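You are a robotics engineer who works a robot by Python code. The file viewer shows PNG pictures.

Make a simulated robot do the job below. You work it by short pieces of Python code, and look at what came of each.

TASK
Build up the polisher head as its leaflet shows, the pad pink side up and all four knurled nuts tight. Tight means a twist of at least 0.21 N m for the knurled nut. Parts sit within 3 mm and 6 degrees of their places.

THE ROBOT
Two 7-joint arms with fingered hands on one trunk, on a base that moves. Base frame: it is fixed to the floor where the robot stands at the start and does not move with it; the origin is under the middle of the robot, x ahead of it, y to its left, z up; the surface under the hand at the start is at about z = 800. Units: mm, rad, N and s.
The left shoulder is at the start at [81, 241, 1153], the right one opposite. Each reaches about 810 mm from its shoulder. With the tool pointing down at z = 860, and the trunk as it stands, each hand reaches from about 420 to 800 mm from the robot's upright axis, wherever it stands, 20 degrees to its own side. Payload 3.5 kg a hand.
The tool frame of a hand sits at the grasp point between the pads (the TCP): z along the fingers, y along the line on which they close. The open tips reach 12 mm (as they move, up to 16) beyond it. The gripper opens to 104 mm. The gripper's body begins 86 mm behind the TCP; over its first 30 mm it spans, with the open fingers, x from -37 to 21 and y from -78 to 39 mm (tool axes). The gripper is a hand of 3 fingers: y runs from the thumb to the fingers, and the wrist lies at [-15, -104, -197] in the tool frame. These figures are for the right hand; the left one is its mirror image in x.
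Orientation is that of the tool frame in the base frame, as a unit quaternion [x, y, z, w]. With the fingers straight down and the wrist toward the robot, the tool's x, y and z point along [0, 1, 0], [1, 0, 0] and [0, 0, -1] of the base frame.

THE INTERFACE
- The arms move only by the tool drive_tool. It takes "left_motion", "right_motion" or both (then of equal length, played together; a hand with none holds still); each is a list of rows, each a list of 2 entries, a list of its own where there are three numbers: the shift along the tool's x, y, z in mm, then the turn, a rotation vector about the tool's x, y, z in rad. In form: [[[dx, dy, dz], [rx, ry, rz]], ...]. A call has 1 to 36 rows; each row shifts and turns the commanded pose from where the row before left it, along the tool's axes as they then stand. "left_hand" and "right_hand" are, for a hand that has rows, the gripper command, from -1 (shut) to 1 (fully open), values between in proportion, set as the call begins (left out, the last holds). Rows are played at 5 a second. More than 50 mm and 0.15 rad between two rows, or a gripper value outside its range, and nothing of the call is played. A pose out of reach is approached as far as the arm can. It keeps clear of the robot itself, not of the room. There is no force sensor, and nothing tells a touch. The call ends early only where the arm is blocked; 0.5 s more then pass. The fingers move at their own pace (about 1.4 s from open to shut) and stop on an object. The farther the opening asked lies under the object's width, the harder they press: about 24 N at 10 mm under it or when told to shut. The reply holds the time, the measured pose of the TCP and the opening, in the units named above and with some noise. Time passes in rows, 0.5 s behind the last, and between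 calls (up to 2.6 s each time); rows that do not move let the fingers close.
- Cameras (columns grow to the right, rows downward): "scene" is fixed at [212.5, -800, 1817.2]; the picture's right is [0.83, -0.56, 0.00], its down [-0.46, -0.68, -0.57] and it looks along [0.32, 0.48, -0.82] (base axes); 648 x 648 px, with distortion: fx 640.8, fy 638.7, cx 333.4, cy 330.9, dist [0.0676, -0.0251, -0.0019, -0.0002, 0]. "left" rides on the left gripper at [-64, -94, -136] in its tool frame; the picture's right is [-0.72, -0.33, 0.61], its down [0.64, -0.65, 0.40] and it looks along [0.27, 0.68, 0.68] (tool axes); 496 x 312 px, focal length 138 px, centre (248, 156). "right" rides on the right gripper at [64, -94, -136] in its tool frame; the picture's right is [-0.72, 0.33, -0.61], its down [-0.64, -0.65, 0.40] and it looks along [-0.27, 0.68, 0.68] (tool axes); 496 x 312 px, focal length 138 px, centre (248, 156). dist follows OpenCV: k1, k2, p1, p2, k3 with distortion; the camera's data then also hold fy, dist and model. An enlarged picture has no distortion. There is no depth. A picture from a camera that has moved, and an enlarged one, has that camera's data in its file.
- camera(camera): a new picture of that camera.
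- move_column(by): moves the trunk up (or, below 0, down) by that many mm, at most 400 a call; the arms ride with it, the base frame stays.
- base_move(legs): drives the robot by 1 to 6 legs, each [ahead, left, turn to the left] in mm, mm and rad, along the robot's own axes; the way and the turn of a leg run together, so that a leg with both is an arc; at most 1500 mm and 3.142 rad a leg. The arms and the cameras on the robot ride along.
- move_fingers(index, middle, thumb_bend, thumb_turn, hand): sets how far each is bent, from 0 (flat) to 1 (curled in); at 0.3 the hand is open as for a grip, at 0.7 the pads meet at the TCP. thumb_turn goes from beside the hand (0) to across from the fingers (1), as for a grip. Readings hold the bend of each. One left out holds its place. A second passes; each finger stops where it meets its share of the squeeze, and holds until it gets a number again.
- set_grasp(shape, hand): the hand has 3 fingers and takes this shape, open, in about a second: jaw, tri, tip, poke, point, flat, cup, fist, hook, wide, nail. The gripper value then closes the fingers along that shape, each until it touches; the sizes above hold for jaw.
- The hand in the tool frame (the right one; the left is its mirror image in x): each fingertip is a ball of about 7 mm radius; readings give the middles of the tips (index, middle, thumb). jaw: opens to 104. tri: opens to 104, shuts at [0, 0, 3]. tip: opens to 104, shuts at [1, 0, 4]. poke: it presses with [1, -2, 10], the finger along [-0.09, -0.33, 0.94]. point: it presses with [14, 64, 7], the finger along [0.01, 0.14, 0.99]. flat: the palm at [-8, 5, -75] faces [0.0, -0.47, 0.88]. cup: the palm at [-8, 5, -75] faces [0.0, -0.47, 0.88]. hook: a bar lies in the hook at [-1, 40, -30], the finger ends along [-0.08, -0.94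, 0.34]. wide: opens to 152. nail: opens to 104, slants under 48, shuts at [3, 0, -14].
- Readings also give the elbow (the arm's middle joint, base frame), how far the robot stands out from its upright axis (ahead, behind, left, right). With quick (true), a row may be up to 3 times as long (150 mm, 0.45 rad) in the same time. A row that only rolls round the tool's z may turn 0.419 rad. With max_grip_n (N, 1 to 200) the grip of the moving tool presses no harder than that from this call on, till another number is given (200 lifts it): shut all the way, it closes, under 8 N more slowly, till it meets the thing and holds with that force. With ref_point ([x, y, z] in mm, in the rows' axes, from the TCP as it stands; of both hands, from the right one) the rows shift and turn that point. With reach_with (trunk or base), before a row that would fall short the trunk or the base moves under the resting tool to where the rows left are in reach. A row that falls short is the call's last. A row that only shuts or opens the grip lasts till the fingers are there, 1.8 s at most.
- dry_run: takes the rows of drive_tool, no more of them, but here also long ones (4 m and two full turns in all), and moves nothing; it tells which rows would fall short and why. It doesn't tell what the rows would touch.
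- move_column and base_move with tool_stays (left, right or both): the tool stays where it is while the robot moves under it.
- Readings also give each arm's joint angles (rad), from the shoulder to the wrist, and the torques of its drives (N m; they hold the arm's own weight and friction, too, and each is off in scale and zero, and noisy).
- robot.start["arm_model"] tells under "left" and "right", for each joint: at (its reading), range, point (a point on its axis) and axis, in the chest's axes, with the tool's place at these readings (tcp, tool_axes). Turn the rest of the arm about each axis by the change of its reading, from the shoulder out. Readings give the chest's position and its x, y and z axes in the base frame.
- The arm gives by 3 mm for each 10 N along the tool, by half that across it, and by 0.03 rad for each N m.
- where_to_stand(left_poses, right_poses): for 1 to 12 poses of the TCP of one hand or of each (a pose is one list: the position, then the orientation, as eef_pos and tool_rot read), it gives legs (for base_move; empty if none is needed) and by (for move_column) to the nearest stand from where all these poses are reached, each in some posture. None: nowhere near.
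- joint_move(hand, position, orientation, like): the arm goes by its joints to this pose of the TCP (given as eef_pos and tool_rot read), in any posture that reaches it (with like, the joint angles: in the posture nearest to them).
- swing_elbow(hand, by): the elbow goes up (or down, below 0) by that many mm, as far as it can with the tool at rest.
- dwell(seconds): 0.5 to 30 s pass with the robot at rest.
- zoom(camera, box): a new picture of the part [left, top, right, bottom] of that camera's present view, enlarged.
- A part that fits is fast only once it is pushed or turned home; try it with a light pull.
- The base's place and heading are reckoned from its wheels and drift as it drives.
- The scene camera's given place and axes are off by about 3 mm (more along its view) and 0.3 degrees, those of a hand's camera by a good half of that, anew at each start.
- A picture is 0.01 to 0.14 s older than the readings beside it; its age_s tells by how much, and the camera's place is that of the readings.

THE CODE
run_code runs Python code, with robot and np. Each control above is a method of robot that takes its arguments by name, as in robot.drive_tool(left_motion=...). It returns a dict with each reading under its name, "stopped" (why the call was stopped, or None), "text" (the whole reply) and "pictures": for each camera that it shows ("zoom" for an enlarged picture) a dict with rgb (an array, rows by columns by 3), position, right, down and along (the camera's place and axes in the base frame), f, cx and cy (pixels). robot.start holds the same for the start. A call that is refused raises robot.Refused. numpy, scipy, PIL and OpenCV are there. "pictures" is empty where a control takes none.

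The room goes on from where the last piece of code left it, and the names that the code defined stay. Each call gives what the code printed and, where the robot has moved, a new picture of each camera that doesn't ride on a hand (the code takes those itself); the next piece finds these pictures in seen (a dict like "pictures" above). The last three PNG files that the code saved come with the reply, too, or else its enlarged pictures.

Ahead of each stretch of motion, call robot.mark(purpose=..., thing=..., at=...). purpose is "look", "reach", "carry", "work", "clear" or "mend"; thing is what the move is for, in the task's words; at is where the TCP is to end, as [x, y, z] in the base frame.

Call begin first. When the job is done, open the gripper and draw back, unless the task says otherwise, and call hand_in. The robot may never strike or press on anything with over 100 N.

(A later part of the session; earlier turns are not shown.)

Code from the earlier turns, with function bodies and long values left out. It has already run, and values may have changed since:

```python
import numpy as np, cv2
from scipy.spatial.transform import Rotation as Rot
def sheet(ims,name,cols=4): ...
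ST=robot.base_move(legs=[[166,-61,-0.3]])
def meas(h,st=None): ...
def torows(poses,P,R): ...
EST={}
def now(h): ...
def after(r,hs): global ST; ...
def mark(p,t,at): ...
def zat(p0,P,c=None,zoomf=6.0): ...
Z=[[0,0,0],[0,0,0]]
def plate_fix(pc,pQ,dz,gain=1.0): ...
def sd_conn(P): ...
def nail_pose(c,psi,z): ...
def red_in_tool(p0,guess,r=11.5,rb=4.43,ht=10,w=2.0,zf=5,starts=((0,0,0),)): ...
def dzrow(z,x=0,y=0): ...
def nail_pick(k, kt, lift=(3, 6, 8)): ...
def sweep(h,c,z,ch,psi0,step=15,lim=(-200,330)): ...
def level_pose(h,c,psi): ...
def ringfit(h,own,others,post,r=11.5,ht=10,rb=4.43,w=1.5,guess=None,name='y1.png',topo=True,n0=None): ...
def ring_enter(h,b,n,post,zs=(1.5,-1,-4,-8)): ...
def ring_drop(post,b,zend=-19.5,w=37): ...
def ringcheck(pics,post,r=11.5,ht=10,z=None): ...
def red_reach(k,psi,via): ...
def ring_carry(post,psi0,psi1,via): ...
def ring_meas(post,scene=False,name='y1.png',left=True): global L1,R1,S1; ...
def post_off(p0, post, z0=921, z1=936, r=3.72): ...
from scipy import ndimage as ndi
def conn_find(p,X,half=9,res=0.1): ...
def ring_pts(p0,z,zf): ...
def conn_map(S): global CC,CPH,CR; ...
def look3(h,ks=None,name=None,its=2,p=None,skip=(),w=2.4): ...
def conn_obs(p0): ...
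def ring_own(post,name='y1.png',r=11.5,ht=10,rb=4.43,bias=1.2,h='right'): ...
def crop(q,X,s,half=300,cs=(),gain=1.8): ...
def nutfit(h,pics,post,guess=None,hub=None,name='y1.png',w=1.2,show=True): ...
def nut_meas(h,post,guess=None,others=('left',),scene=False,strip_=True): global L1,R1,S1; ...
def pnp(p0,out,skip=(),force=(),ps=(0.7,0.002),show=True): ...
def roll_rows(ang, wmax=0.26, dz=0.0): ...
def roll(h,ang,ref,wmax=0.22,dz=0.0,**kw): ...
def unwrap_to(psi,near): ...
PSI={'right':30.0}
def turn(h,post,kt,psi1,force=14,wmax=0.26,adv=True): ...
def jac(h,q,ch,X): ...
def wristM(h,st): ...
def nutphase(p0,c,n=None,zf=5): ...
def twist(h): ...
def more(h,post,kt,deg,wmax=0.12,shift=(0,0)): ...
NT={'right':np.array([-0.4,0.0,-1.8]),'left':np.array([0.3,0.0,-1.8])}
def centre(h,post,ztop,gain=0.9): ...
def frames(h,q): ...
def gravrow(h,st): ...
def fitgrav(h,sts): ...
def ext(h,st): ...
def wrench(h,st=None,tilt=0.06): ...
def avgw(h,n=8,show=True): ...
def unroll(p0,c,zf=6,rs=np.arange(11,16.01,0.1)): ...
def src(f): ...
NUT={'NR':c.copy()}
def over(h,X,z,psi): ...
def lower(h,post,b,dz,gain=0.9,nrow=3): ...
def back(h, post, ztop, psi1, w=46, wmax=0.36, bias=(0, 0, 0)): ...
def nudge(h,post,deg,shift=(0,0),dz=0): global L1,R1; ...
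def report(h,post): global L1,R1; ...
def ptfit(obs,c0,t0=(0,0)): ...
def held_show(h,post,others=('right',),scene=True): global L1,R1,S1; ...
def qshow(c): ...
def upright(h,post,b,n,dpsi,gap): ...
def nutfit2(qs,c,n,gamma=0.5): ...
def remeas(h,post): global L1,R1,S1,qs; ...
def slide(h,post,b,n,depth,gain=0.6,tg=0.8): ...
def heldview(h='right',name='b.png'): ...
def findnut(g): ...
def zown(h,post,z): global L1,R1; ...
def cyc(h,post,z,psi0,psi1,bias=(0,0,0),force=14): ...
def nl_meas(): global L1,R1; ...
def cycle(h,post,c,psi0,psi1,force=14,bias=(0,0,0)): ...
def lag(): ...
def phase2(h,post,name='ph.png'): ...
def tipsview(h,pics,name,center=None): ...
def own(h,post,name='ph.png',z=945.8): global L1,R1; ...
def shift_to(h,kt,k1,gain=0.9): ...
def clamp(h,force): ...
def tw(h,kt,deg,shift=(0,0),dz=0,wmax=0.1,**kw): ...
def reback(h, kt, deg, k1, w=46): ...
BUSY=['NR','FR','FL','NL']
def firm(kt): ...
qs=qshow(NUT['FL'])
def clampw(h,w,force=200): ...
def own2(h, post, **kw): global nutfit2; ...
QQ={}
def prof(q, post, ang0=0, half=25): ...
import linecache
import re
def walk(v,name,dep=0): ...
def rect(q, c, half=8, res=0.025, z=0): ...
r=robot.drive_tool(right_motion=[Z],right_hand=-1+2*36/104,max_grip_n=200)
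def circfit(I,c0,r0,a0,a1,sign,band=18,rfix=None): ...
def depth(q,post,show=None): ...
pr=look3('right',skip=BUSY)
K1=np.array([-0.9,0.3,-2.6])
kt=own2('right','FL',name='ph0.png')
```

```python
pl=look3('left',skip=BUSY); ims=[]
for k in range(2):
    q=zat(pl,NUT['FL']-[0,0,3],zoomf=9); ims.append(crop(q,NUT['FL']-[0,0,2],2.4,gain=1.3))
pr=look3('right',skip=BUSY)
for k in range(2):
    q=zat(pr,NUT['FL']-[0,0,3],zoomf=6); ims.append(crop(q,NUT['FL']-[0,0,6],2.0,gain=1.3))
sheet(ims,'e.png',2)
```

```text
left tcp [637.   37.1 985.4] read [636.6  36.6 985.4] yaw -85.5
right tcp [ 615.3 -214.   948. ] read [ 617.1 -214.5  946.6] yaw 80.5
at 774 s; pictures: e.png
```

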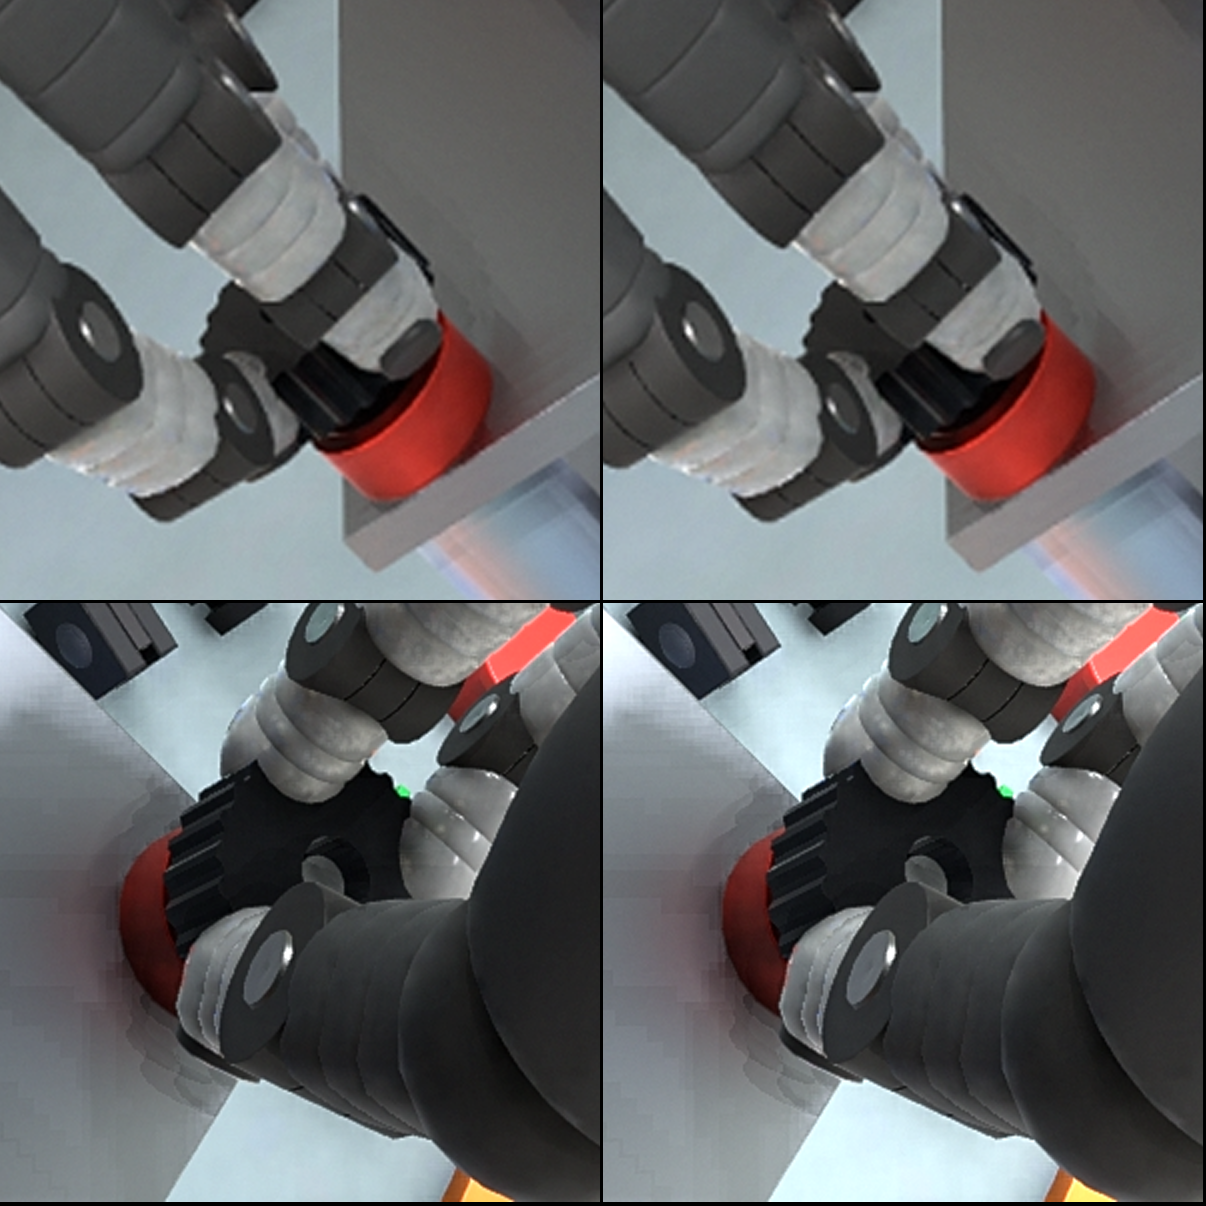

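```python
for i in range(150,300):
    s=''.join(linecache.cache['code%d'%i][2])
    for fn in ('def turn(','def cycle(','def back(','def centre(','def roll_rows('):
        if fn in s:
            j=s.index(fn); e=re.search(r'\n[^\s]',s[j:]); print('##',i); print(s[j:j+(e.start() if e else 2000)])
print(NT)
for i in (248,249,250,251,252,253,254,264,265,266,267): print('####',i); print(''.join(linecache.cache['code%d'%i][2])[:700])
```

```text
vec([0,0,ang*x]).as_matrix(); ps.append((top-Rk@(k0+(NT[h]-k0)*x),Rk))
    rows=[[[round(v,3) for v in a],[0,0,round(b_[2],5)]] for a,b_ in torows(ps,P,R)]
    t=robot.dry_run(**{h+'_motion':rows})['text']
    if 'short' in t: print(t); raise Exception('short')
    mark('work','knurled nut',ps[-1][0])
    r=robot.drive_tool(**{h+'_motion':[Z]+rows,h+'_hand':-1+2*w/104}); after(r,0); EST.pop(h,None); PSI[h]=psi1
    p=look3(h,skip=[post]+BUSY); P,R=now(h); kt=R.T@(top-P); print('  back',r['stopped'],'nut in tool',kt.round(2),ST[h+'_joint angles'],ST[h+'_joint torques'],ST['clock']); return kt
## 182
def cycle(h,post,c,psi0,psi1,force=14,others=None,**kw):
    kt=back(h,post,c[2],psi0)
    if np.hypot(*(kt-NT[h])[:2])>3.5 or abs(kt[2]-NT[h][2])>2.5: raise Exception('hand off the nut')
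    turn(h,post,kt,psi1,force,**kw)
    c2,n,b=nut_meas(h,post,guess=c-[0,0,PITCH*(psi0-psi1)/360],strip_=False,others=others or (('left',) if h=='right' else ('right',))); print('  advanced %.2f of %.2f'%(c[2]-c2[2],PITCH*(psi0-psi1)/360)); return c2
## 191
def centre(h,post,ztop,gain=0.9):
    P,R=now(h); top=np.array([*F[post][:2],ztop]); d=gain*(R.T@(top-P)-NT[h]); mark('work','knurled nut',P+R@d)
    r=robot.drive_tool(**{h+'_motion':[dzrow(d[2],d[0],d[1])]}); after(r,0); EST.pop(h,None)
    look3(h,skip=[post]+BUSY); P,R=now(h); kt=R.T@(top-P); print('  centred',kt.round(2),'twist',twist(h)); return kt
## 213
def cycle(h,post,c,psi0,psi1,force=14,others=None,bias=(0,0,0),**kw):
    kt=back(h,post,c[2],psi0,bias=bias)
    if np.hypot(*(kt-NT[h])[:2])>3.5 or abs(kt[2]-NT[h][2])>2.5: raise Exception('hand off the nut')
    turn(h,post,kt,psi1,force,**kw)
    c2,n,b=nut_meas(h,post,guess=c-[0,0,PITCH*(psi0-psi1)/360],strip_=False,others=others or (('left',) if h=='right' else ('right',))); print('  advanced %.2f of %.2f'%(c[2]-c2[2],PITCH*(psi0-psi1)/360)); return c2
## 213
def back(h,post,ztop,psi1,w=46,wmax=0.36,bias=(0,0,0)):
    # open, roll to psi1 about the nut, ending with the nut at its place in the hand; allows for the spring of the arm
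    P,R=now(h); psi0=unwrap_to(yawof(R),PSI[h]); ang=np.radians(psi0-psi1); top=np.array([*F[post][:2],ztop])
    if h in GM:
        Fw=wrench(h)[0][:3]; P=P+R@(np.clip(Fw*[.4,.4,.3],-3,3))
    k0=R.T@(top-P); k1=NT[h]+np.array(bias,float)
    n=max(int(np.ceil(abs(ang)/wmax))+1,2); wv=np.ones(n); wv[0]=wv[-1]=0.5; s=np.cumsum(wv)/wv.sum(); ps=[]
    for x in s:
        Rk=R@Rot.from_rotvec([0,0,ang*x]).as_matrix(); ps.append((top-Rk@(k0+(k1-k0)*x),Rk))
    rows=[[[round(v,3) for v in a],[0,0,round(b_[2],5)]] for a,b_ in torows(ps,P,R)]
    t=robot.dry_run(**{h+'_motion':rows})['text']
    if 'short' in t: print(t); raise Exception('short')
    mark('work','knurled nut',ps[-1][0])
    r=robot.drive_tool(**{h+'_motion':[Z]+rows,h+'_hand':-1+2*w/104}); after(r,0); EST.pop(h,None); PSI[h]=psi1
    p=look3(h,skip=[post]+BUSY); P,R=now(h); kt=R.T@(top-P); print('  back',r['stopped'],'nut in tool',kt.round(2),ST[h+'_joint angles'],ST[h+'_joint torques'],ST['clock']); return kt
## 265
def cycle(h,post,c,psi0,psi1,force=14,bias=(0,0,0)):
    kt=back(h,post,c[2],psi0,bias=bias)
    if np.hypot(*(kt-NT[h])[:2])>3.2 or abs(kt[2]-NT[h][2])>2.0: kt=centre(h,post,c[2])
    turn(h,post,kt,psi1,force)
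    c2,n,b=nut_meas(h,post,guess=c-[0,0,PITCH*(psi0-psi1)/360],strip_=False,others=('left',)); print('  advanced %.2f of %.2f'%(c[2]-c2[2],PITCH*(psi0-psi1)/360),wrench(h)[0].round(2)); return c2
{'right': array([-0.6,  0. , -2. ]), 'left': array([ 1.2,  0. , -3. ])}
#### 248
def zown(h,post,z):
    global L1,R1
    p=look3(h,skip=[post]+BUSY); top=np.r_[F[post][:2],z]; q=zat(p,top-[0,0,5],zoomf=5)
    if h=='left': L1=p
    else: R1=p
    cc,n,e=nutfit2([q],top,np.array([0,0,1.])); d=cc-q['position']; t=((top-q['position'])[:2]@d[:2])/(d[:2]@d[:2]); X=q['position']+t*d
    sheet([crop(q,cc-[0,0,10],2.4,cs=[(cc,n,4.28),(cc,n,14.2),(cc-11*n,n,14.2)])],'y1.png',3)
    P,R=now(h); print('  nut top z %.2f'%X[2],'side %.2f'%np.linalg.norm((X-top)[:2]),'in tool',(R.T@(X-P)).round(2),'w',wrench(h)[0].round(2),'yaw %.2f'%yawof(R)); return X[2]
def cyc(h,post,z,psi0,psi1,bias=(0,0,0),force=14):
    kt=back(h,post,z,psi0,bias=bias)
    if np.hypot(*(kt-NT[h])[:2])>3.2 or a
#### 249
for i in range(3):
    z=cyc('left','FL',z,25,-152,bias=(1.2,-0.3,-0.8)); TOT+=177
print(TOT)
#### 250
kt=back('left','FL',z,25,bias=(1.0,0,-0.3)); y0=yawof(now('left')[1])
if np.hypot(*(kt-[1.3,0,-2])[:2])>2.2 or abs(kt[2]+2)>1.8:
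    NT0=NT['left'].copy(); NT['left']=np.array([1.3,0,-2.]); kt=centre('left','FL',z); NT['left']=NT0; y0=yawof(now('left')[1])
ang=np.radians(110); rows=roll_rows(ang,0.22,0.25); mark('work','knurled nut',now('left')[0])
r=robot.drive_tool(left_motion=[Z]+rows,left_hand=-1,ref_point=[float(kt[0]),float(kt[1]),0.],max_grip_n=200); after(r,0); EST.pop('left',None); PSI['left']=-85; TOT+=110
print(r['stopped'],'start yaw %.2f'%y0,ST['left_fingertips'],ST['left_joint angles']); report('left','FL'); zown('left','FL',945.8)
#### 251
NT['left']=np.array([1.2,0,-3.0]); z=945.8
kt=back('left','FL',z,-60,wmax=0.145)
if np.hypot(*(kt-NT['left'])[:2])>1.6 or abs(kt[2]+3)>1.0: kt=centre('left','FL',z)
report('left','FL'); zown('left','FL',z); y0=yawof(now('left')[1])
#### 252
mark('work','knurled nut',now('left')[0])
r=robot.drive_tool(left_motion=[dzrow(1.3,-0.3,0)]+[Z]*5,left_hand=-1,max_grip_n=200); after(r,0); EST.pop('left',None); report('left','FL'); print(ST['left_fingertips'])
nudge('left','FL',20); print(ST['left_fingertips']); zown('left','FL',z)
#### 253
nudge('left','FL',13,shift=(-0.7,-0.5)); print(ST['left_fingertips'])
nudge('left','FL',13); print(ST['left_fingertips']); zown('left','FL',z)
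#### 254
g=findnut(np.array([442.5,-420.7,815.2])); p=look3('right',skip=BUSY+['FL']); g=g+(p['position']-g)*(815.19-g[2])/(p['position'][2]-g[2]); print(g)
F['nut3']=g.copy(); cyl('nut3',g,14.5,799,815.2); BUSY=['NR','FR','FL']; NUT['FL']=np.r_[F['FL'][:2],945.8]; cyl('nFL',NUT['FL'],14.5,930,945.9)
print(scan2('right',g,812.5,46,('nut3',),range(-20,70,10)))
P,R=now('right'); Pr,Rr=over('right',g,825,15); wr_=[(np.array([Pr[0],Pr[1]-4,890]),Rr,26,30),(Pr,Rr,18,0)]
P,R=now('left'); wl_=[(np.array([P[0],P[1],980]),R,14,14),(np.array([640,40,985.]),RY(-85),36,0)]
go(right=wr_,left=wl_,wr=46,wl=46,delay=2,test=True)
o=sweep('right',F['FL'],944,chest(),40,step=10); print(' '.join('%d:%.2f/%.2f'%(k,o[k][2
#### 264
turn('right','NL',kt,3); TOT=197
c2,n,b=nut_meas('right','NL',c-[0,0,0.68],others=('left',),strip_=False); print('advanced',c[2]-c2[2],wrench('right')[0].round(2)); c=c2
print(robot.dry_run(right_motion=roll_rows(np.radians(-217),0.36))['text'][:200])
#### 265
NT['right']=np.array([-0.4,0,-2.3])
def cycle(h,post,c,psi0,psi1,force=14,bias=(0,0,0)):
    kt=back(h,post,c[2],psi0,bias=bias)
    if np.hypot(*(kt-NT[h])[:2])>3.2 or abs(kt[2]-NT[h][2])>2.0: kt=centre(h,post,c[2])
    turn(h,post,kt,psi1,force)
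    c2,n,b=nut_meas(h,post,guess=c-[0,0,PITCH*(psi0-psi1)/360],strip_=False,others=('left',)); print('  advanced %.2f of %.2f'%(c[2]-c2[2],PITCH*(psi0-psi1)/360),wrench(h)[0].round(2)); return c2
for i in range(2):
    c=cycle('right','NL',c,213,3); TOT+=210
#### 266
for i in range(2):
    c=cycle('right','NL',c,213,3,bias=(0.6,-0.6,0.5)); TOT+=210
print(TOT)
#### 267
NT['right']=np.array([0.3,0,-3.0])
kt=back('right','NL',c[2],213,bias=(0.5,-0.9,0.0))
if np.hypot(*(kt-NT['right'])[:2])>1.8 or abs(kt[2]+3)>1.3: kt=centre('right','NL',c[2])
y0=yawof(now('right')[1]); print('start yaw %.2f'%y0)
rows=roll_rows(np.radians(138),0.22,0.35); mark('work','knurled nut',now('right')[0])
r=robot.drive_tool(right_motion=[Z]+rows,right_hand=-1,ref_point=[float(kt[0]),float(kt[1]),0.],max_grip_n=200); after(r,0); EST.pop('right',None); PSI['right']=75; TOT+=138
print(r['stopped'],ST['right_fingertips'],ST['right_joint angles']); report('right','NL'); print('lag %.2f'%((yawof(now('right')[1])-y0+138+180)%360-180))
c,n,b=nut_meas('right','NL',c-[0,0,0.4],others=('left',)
at 774 s; pictures: none, as the robot has not moved
```

```python
kt=np.array([-1.8,1.0,1.7]); EST.pop('right',None); look3('right',skip=BUSY)
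P,R=now('right'); kt=R.T@(NUT['FL']+np.array([-0.2,1.5,0])-P); print(kt.round(1))
reback('right',kt,-53,np.array([-0.9,0.3,-3.0]),w=42)
kt=own2('right','FL',name='ph0.png'); m0=avgw('right',2)
```

```text
right tcp [ 615.3 -214.   948. ] read [ 617.1 -214.5  946.6] yaw 80.5
[-2.1  1.   2.2]
right tcp [ 616.8 -212.6  941. ] read [ 617.5 -213.1  940.8] yaw 27.0
 t 781.6 cmd 27 yaw 26.97 read 26.56 kt [-1.7  0.3 -4.8] w [ 0.09 -0.11 -0.76  0.05] phase 2.2 (0.18) radial [28.2 28.6 29.2] thumb [ -0.3 -28.9   2.8] width 41.3
mean [17.89 -0.79  7.62  1.13 -0.    0.76  0.08] sd [0.48 0.23 0.17 0.01 0.02 0.03 0.01]
T each [-0.04, -0.01]
w [-0.11 -0.31 -0.51  0.    0.01 -0.03] e [ 0.7   0.1   0.14 -0.07  0.07  0.06 -0.03]
at 783 s; pictures: scene, ph0.png
```

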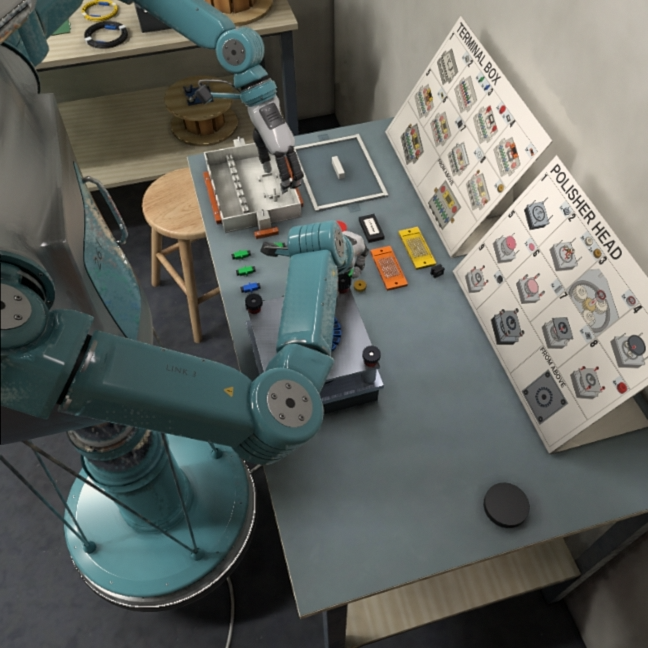

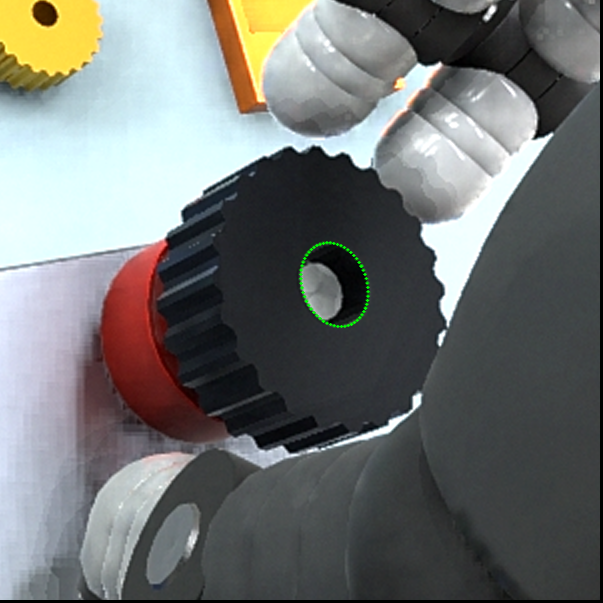

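```python
print('older',depth(qs[1],'FL'),qs[1].get('age_s'),list(qs[1].keys()))
pr=look3('right',skip=BUSY)
for post in NUT:
    d=NUT[post]-pr['position']; x=np.array([d@pr['right'],d@pr['down'],d@pr['along']]); uv=(pr['f']*x[:2]/x[2]+[pr['cx'],pr['cy']]); print(post,np.linalg.norm(d).round(),np.degrees(np.arcsin(-d[2]/np.linalg.norm(d))).round(),uv.round(),x[2]>0)
    if x[2]>0 and 10<uv[0]<486 and 10<uv[1]<302:
        try:
            for zf in (6,7): print('  ',depth(zat(pr,NUT[post]-[0,0,2],zoomf=zf),post))
        except Exception as e: print(e)
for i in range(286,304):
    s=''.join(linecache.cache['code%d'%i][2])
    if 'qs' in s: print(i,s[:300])
```

```text
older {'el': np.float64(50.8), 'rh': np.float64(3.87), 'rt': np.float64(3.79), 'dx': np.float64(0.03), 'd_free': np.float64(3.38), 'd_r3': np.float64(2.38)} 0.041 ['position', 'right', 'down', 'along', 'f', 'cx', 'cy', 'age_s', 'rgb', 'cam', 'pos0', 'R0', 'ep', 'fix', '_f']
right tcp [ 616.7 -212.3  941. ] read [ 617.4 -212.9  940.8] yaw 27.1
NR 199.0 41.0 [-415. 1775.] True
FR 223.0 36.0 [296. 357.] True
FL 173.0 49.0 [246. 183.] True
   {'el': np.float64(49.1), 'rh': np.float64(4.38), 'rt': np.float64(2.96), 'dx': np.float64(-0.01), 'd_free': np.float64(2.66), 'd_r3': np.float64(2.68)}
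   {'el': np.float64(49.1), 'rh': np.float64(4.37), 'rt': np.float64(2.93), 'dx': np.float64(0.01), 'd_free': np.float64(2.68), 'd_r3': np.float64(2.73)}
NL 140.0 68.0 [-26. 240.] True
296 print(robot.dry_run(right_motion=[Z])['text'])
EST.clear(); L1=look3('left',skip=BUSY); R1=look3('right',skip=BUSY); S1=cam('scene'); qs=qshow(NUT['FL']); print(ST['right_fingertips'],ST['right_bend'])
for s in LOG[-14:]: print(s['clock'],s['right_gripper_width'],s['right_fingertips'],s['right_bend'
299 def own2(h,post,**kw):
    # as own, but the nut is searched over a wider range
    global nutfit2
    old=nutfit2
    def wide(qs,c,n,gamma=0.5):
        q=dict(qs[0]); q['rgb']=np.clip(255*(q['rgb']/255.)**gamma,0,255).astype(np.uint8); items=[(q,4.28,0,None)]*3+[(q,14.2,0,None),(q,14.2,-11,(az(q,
at 783 s; pictures: 6260_zoom.png, 6261_zoom.png, 6262_zoom.png
```

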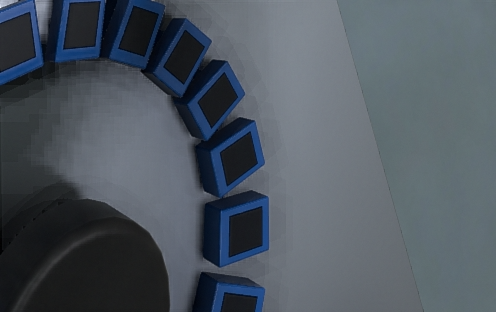

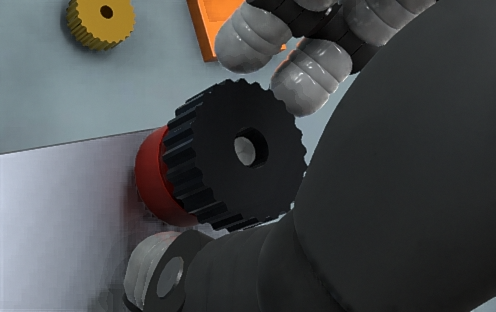

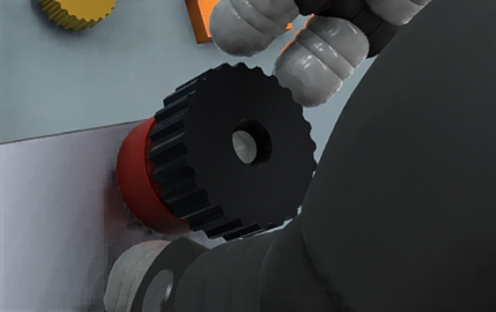

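```python
d=0.9*(kt-np.array([-0.8,0.3,-3.0])); mark('work','knurled nut',now('right')[0]+now('right')[1]@d)
r=robot.drive_tool(right_motion=[dzrow(d[2],d[0],d[1])]); after(r,0); EST.pop('right',None)
clamp('right',16)
print(ST['right_fingertips'],ST['right_bend'],ST['right_gripper_width'],wrench('right')[0].round(2))
kt=own2('right','FL',name='ph0.png')
```

```text
[[6.1, 12.5, 5.8], [-11.8, 8.6, 5.9], [-0.5, -19.3, 4.0]] [0.63, 0.67, 0.65, 1.0] 5.5 [ 4.850e+00 -2.640e+00  1.257e+01 -0.000e+00 -1.000e-02 -5.000e-02]
right tcp [ 620.4 -215.3  946.7] read [ 620.3 -217.6  947.9] yaw 26.5
 t 784.7 cmd 27 yaw 26.54 read 26.40 kt [ 1.8 -4.4  0.9] w [ 4.85 -2.64 12.57 -0.05] phase 2.2 (0.18) radial [17.4 18.8 15.1] thumb [ -0.5 -19.3   4. ] width 5.5
at 786 s; pictures: scene, ph0.png
```

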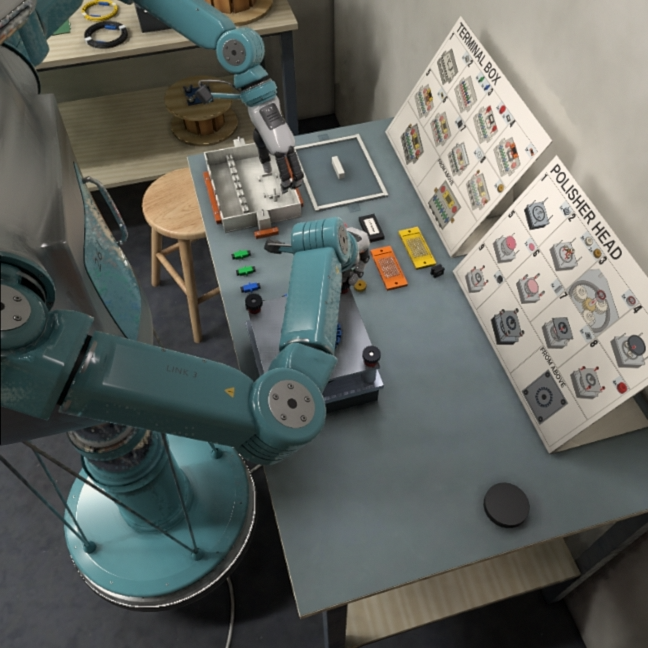

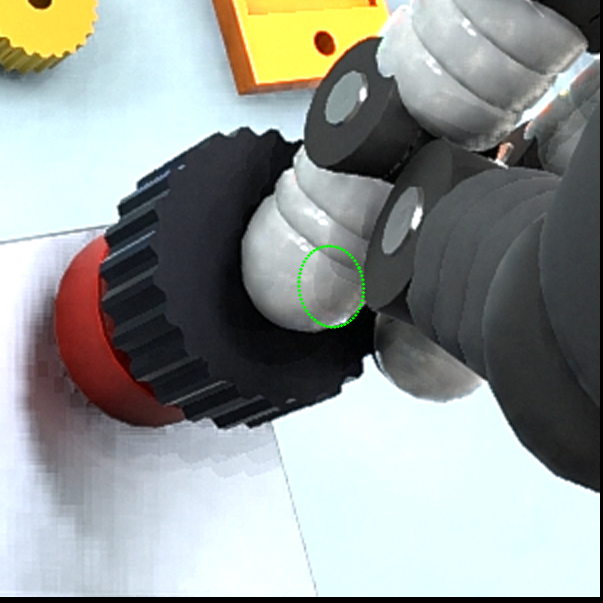

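```python
r=robot.dwell(seconds=0.5); after(r,0); EST.clear()
print(ST['right_fingertips'],ST['right_bend'],ST['right_gripper_width'],wrench('right')[0].round(2),meas('right')[0])
pl=look3('left',skip=BUSY); pr=look3('right',skip=BUSY); P,R=now('right'); print((R.T@(NUT['FL']-P)).round(1))
ims=[crop(zat(pl,NUT['FL']-[0,0,0],zoomf=7),NUT['FL']-[0,0,0],2.0,gain=1.3),crop(zat(pr,NUT['FL']-[0,0,3],zoomf=5),NUT['FL']-[0,0,3],2.0,gain=1.3)]
sheet(ims,'e.png',2)
```

```text
[[10.0, -1.0, 1.0], [-12.9, 0.1, 0.2], [-0.4, 11.7, -4.7]] [0.72, 0.73, 0.76, 1.0] 0.0 [ 1.767e+01  8.040e+00  2.550e+01 -1.000e-02 -1.000e-02  1.100e-01] [ 621.9 -223.5  953.7]
left tcp [636.7  35.3 985. ] read [636.5  34.4 984.5] yaw -85.4
right tcp [ 621.8 -222.3  953.1] read [ 621.9 -223.5  953.7] yaw 26.8
[ 8.5 -0.4  7.2]
at 787 s; pictures: scene, e.png
```

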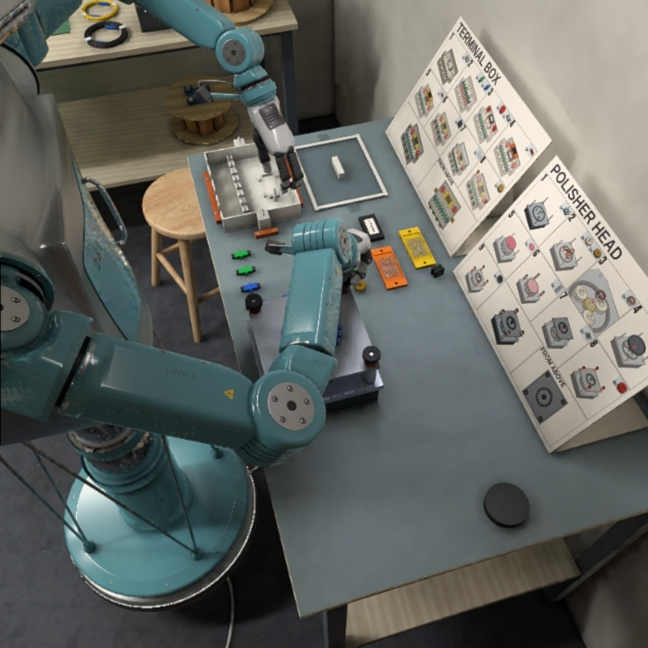

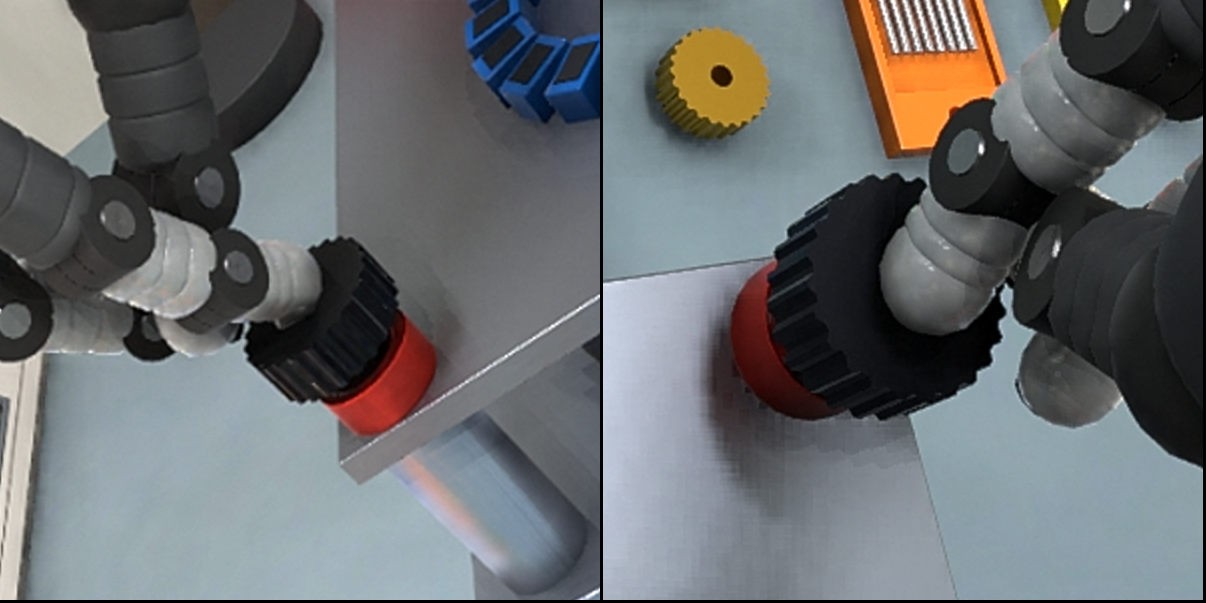

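```python
mark('mend','knurled nut',NUT['FL']+[0,0,18])
r=robot.drive_tool(right_motion=[dzrow(-5),dzrow(-8),dzrow(-8)],right_hand=-1+2*20/104,max_grip_n=200); after(r,0); EST.pop('right',None)
print(r['stopped'],meas('right')[0],wrench('right')[0].round(2),ST['right_fingertips'])
r=robot.set_grasp(shape='tip',hand='right'); after(r,0); EST.pop('right',None)
print(ST['right_fingertips'],ST['right_bend'],ST['right_gripper_width'])
pr=look3('right',skip=BUSY); P,R=now('right'); print((R.T@(NUT['FL']-P)).round(1))
for post in NUT:
    d=NUT[post]-pr['position']; x=np.array([d@pr['right'],d@pr['down'],d@pr['along']]); uv=(pr['f']*x[:2]/x[2]+[pr['cx'],pr['cy']])
    if x[2]>0 and 10<uv[0]<486 and 10<uv[1]<302:
        q=zat(pr,NUT[post]-[0,0,2],zoomf=6); print(post,depth(q,post))
kt=own2('right','FL',name='ph0.png')
```

```text
None [ 618.7 -216.1  961.6] [-0.23 -0.45 -0.66  0.    0.01 -0.03] [[6.3, 19.3, 4.7], [-10.6, 17.2, 4.3], [0.6, -18.5, 3.3]]
[[1.3, 57.6, 1.4], [-9.7, -4.5, -42.2], [0.2, -57.9, 2.3]] [0.3, 0.9, 0.31, 0.97] 102.5
right tcp [ 617.8 -213.9  962.7] read [ 618.8 -216.3  961.9] yaw 27.2
[-0.9 -0.5 16.9]
FL {'el': np.float64(53.7), 'rh': np.float64(4.37), 'rt': np.float64(3.0), 'dx': np.float64(-0.03), 'd_free': np.float64(2.74), 'd_r3': np.float64(2.71)}
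right tcp [ 617.8 -213.9  962.7] read [ 618.8 -216.3  961.9] yaw 27.2
 t 788.6 cmd 27 yaw 27.22 read 26.66 kt [ 0.4  0.2 16.9] w [-0.48 -0.65 -0.66 -0.02] phase 3.1 (0.19) radial [57.5 11.1 58.1] thumb [  0.2 -57.9   2.3] width 102.5
at 789 s; pictures: scene, ph0.png
```

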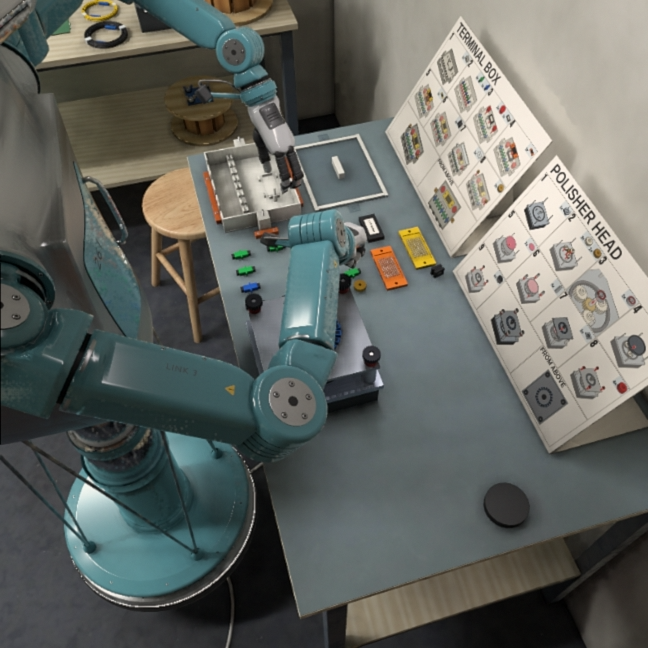

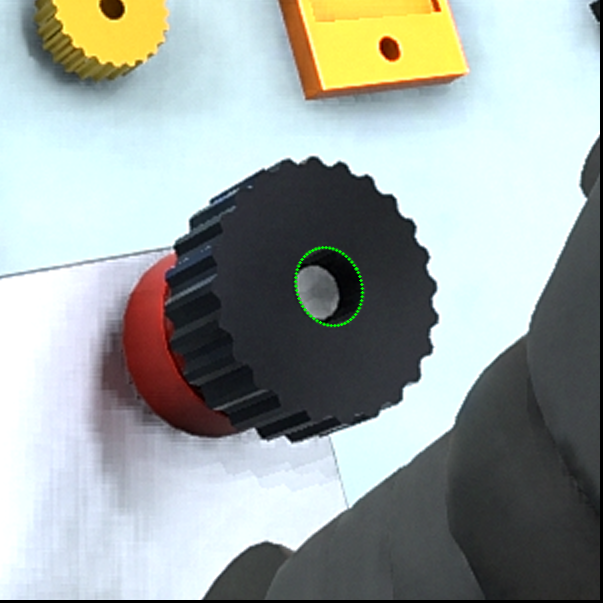

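```python
def goround(h,kt,deg,k1,w):
    P,R=now(h); top=P+R@kt; ang=-np.radians(deg); n=max(int(np.ceil(abs(ang)/0.14))+1,5); wv=np.ones(n); wv[0]=wv[-1]=0.5; ps=[]
    for x in np.cumsum(wv)/wv.sum():
        Rk=R@Rot.from_rotvec([0,0,ang*x]).as_matrix(); ps.append((top-Rk@(kt+(np.array(k1)-kt)*x),Rk))
    rows=torows(ps,P,R); t=robot.dry_run(**{h+'_motion':rows})['text']
    if 'short' in t: print(t); raise Exception('short')
    mark('reach','knurled nut',ps[-1][0]); r=robot.drive_tool(**{h+'_motion':rows,h+'_hand':-1+2*w/104}); after(r,0); EST.pop(h,None); PSI[h]+=deg; print(r['stopped'])
goround('right',kt,45,(0.3,0,-3.0),42)
kt=own2('right','FL',name='ph0.png'); print(ST['right_fingertips']); m0=avgw('right',2)
```

```text
None
right tcp [ 616.5 -212.   943.3] read [ 616.6 -213.2  942.9] yaw 72.6
 t 790.6 cmd 72 yaw 72.64 read 71.70 kt [-1.3 -0.6 -2.5] w [-0.18  0.44  0.35  0.08] phase 3.1 (0.25) radial [28.6  8.5 28.4] thumb [  0.6 -29.    3.2] width 41.4
[[0.3, 27.9, 2.9], [-9.2, -3.8, -46.3], [0.6, -29.0, 3.2]]
mean [19.67 -0.57  7.52  0.76  0.48  0.52  0.12] sd [0.31 0.06 0.01 0.11 0.02 0.01 0.04]
T each [0.05, -0.03]
w [ 0.02 -0.84 -1.11 -0.    0.    0.01] e [ 0.63  0.36  0.12 -0.07  0.01 -0.04  0.01]
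at 792 s; pictures: scene, ph0.png
```

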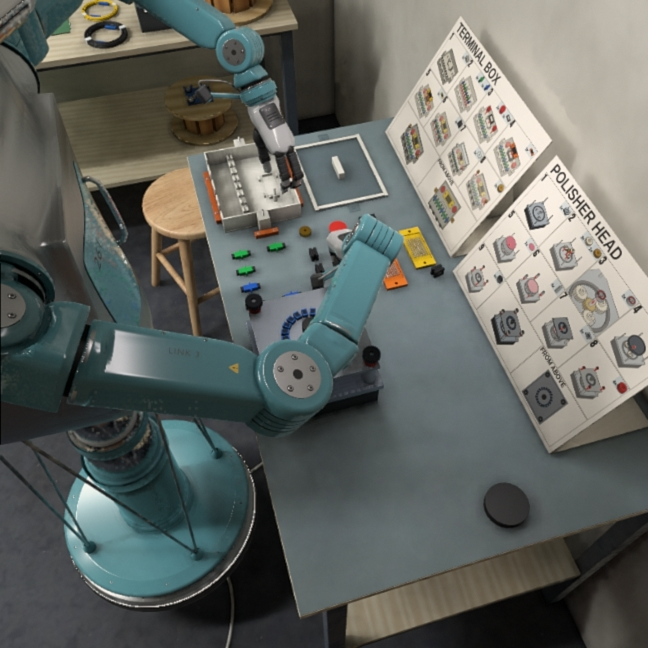

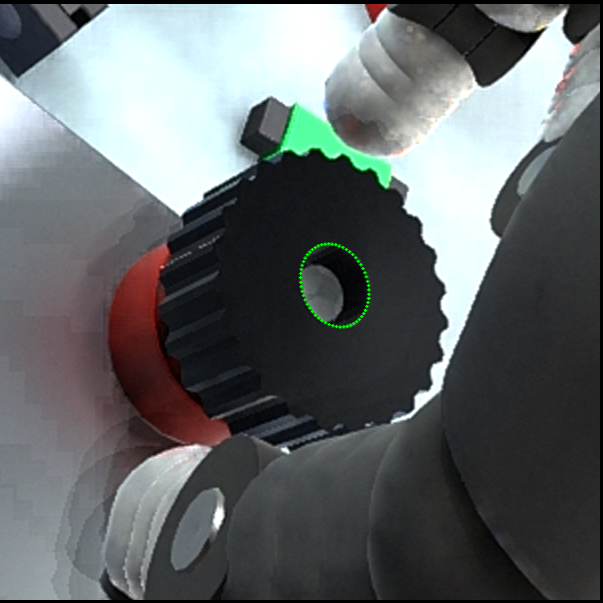

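```python
d=0.9*(kt-np.array([0.2,-0.4,-3.4])); mark('work','knurled nut',now('right')[0]+now('right')[1]@d)
r=robot.drive_tool(right_motion=[dzrow(d[2],d[0],d[1]),Z,Z],right_hand=-1+2*18/104,max_grip_n=200); after(r,0); EST.pop('right',None)
print(ST['right_fingertips'],ST['right_bend'],ST['right_gripper_width'],wrench('right')[0].round(2))
kt=own2('right','FL',name='ph0.png')
r=robot.dwell(seconds=0.5); after(r,0); print(ST['clock'],ST['right_fingertips'],ST['right_bend'],ST['right_gripper_width'],wrench('right')[0].round(2))
```

```text
[[0.2, 17.6, 2.9], [-9.0, -3.0, -56.7], [0.4, -19.4, 2.8]] [0.62, 1.0, 0.62, 1.0] 23.0 [ 0.45  2.28 -2.56  0.01 -0.   -0.04]
right tcp [ 617.7 -214.   942. ] read [ 618.8 -215.8  941.9] yaw 72.5
 t 793.4 cmd 72 yaw 72.49 read 71.70 kt [ 0.4  0.9 -3.8] w [ 0.45  2.28 -2.56 -0.04] phase 3.3 (0.24) radial [16.7 10.2 20.3] thumb [  0.4 -19.4   2.8] width 23.0
793.9 [[-0.2, 16.7, 3.9], [-8.6, -1.8, -59.3], [0.4, -19.4, 2.8]] [0.62, 1.0, 0.61, 1.0] 22.5 [ 0.12  2.99 -2.16  0.01  0.01  0.05]
at 794 s; pictures: scene, ph0.png
```

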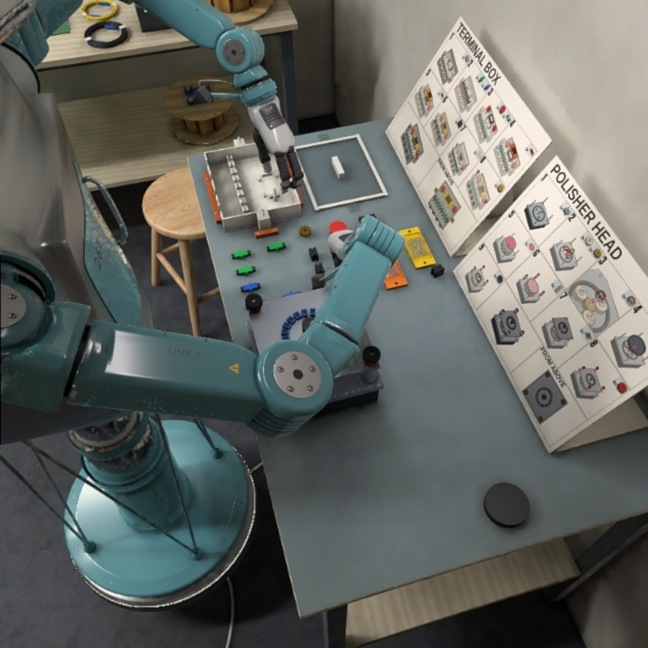

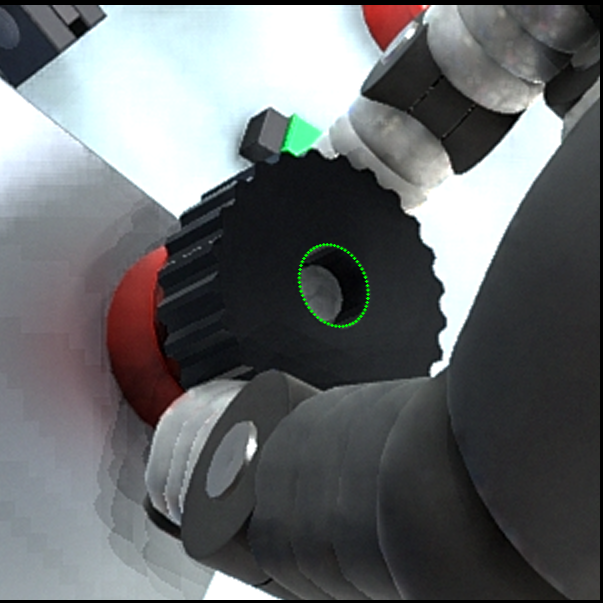

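```python
def st1(deg,**kw):
    global kt
    tw('right',kt,deg,**kw); print(ST['right_fingertips'][0],ST['right_fingertips'][2],ST['right_gripper_width'],'e',wrench('right')[2].round(2))
    kt=own2('right','FL',name='ph0.png')
st1(10)
```

```text
[1.1, 17.3, 3.3] [-2.2, -18.7, 2.7] 21.2 e [ 1.07 -0.3   1.57  0.31  0.32  0.39  0.06]
right tcp [ 617.4 -213.4  942.7] read [ 618.6 -215.3  942.4] yaw 62.4
 t 795.0 cmd 62 yaw 62.44 read 61.65 kt [-0.1  0.5 -3.1] w [ 0.1   0.02 -3.52  0.06] phase 1.5 (0.21) radial [16.8  8.8 19.3] thumb [ -2.2 -18.7   2.7] width 21.2
at 795 s; pictures: scene, ph0.png
```

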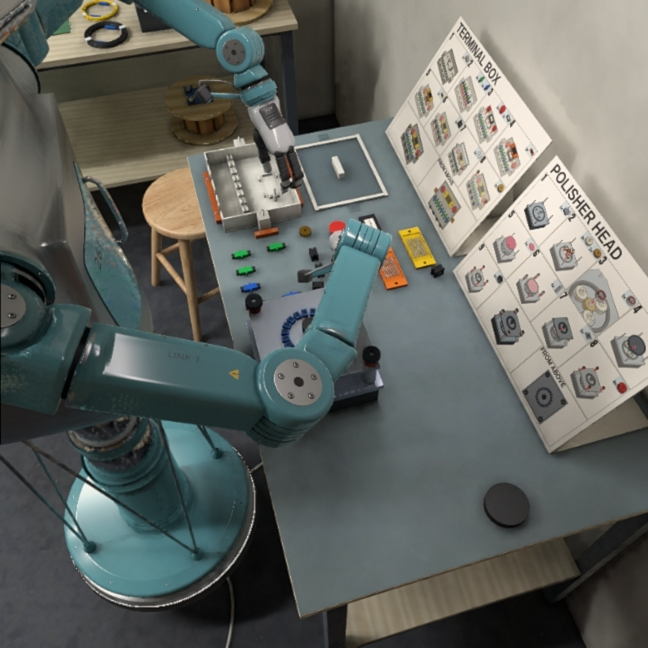

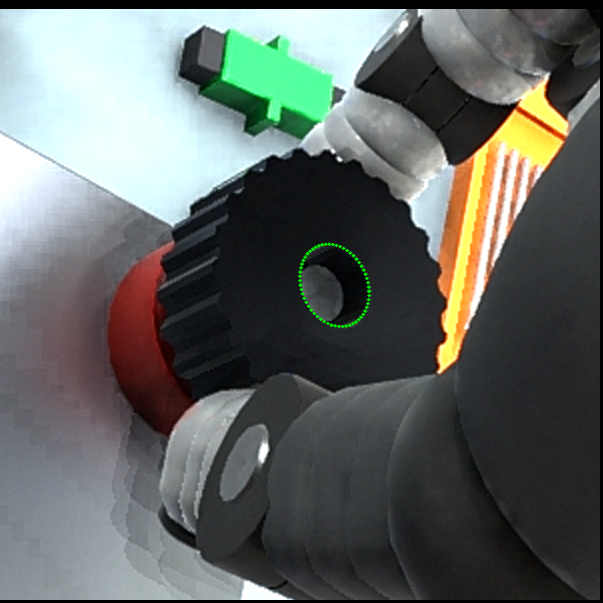

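```python
clampw('right',14); print(ST['right_gripper_width'],wrench('right')[0].round(2))
if wrench('right')[0][2]<3: st1(10)
else: kt=own2('right','FL',name='ph0.png')
```

```text
[[1.1, 17.3, 3.3], [-8.4, -2.0, -58.1], [-1.3, -18.1, 2.9]] [0.62, 1.0, 0.62, 1.0]
22.2 [ 1.3   0.72 -4.71 -0.   -0.01  0.15]
[2.7, 12.9, 2.8] [-1.9, -17.4, 2.7] 18.5 e [-1.31 -0.15 -1.27 -0.8  -0.25 -0.23 -0.1 ]
right tcp [ 617.9 -212.9  945.3] read [ 619.4 -214.2  946. ] yaw 52.3
 t 796.9 cmd 52 yaw 52.34 read 51.57 kt [ 0.1 -0.4 -0.5] w [-0.76  1.77  4.83 -0.07] phase -3.8 (0.17) radial [13.6  9.  17.1] thumb [ -1.9 -17.4   2.7] width 18.5
at 797 s; pictures: scene, ph0.png
```

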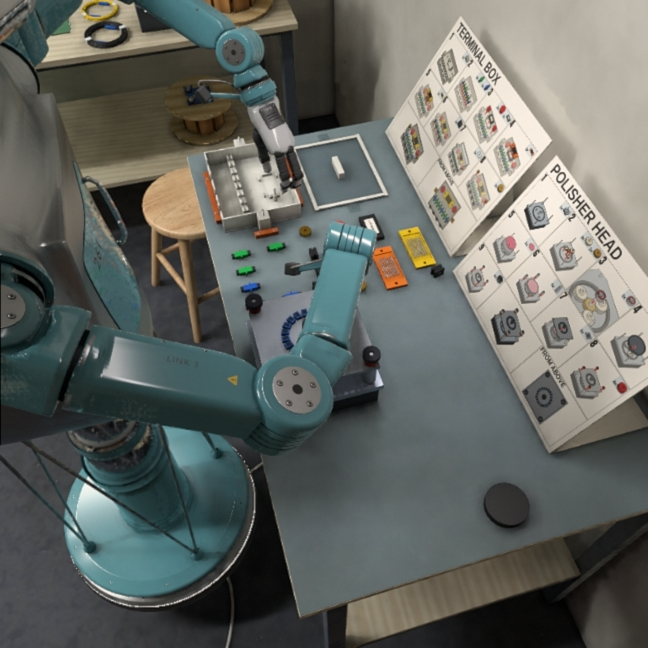

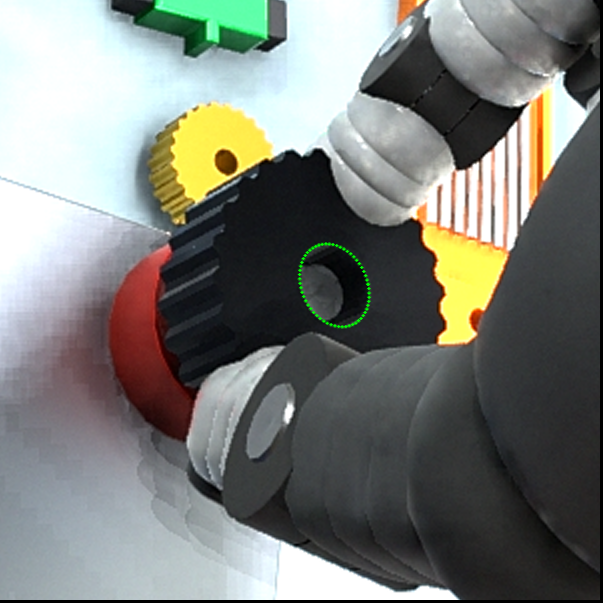

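```python
reback('right',kt,17,np.array([0.2,-0.3,-3.0]),w=36)
kt=own2('right','FL',name='ph0.png'); print(ST['right_fingertips']); m0=avgw('right',3)
pr=look3('right',skip=BUSY)
for post in NUT:
    d=NUT[post]-pr['position']; x=np.array([d@pr['right'],d@pr['down'],d@pr['along']]); uv=(pr['f']*x[:2]/x[2]+[pr['cx'],pr['cy']])
    if x[2]>0 and 10<uv[0]<486 and 10<uv[1]<302:
        for zf in (5.5,6,6.5): q=zat(pr,NUT[post]-[0,0,2],zoomf=zf); print(post,{k:float(v) for k,v in depth(q,post).items()})
sheet([crop(q,NUT['NL'],2.0)],'a.png',2)
```

```text
right tcp [ 618.8 -213.3  942.1] read [ 618.8 -215.4  941.9] yaw 69.3
 t 799.7 cmd 69 yaw 69.29 read 68.68 kt [ 1.2 -0.2 -3.7] w [ 0.2  -0.08 -0.99 -0.06] phase -5.6 (0.22) radial [25.4 10.7 25. ] thumb [ -0.2 -25.1   2.6] width 35.4
[[-0.3, 25.2, 4.4], [-8.5, -4.6, -47.9], [-0.2, -25.1, 2.6]]
mean [19.39 -0.57  7.63  0.73  0.47  0.56  0.11] sd [0.05 0.09 0.04 0.05 0.01 0.03 0.02]
T each [0.02, -0.01, 0.0]
w [ 0.08 -0.7  -0.93 -0.    0.    0.  ] e [ 0.41  0.29  0.13 -0.05  0.03 -0.03  0.  ]
right tcp [ 618.8 -213.3  942.3] read [ 618.8 -215.3  942. ] yaw 69.3
FL {'el': 49.6, 'rh': 4.37, 'rt': 2.93, 'dx': -0.09, 'd_free': 2.64, 'd_r3': 2.69}
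FL {'el': 49.6, 'rh': 4.37, 'rt': 2.94, 'dx': -0.02, 'd_free': 2.69, 'd_r3': 2.73}
FL {'el': 49.6, 'rh': 4.36, 'rt': 2.9, 'dx': -0.06, 'd_free': 2.69, 'd_r3': 2.78}
NL {'el': 45.7, 'rh': 4.38, 'rt': 2.68, 'dx': 0.25, 'd_free': 2.76, 'd_r3': 3.06}
NL {'el': 45.7, 'rh': 4.39, 'rt': 2.95, 'dx': 0.03, 'd_free': 2.9, 'd_r3': 2.93}
NL {'el': 45.7, 'rh': 4.39, 'rt': 2.86, 'dx': 0.12, 'd_free': 2.94, 'd_r3': 3.06}
at 801 s; pictures: scene, ph0.png, a.png
```

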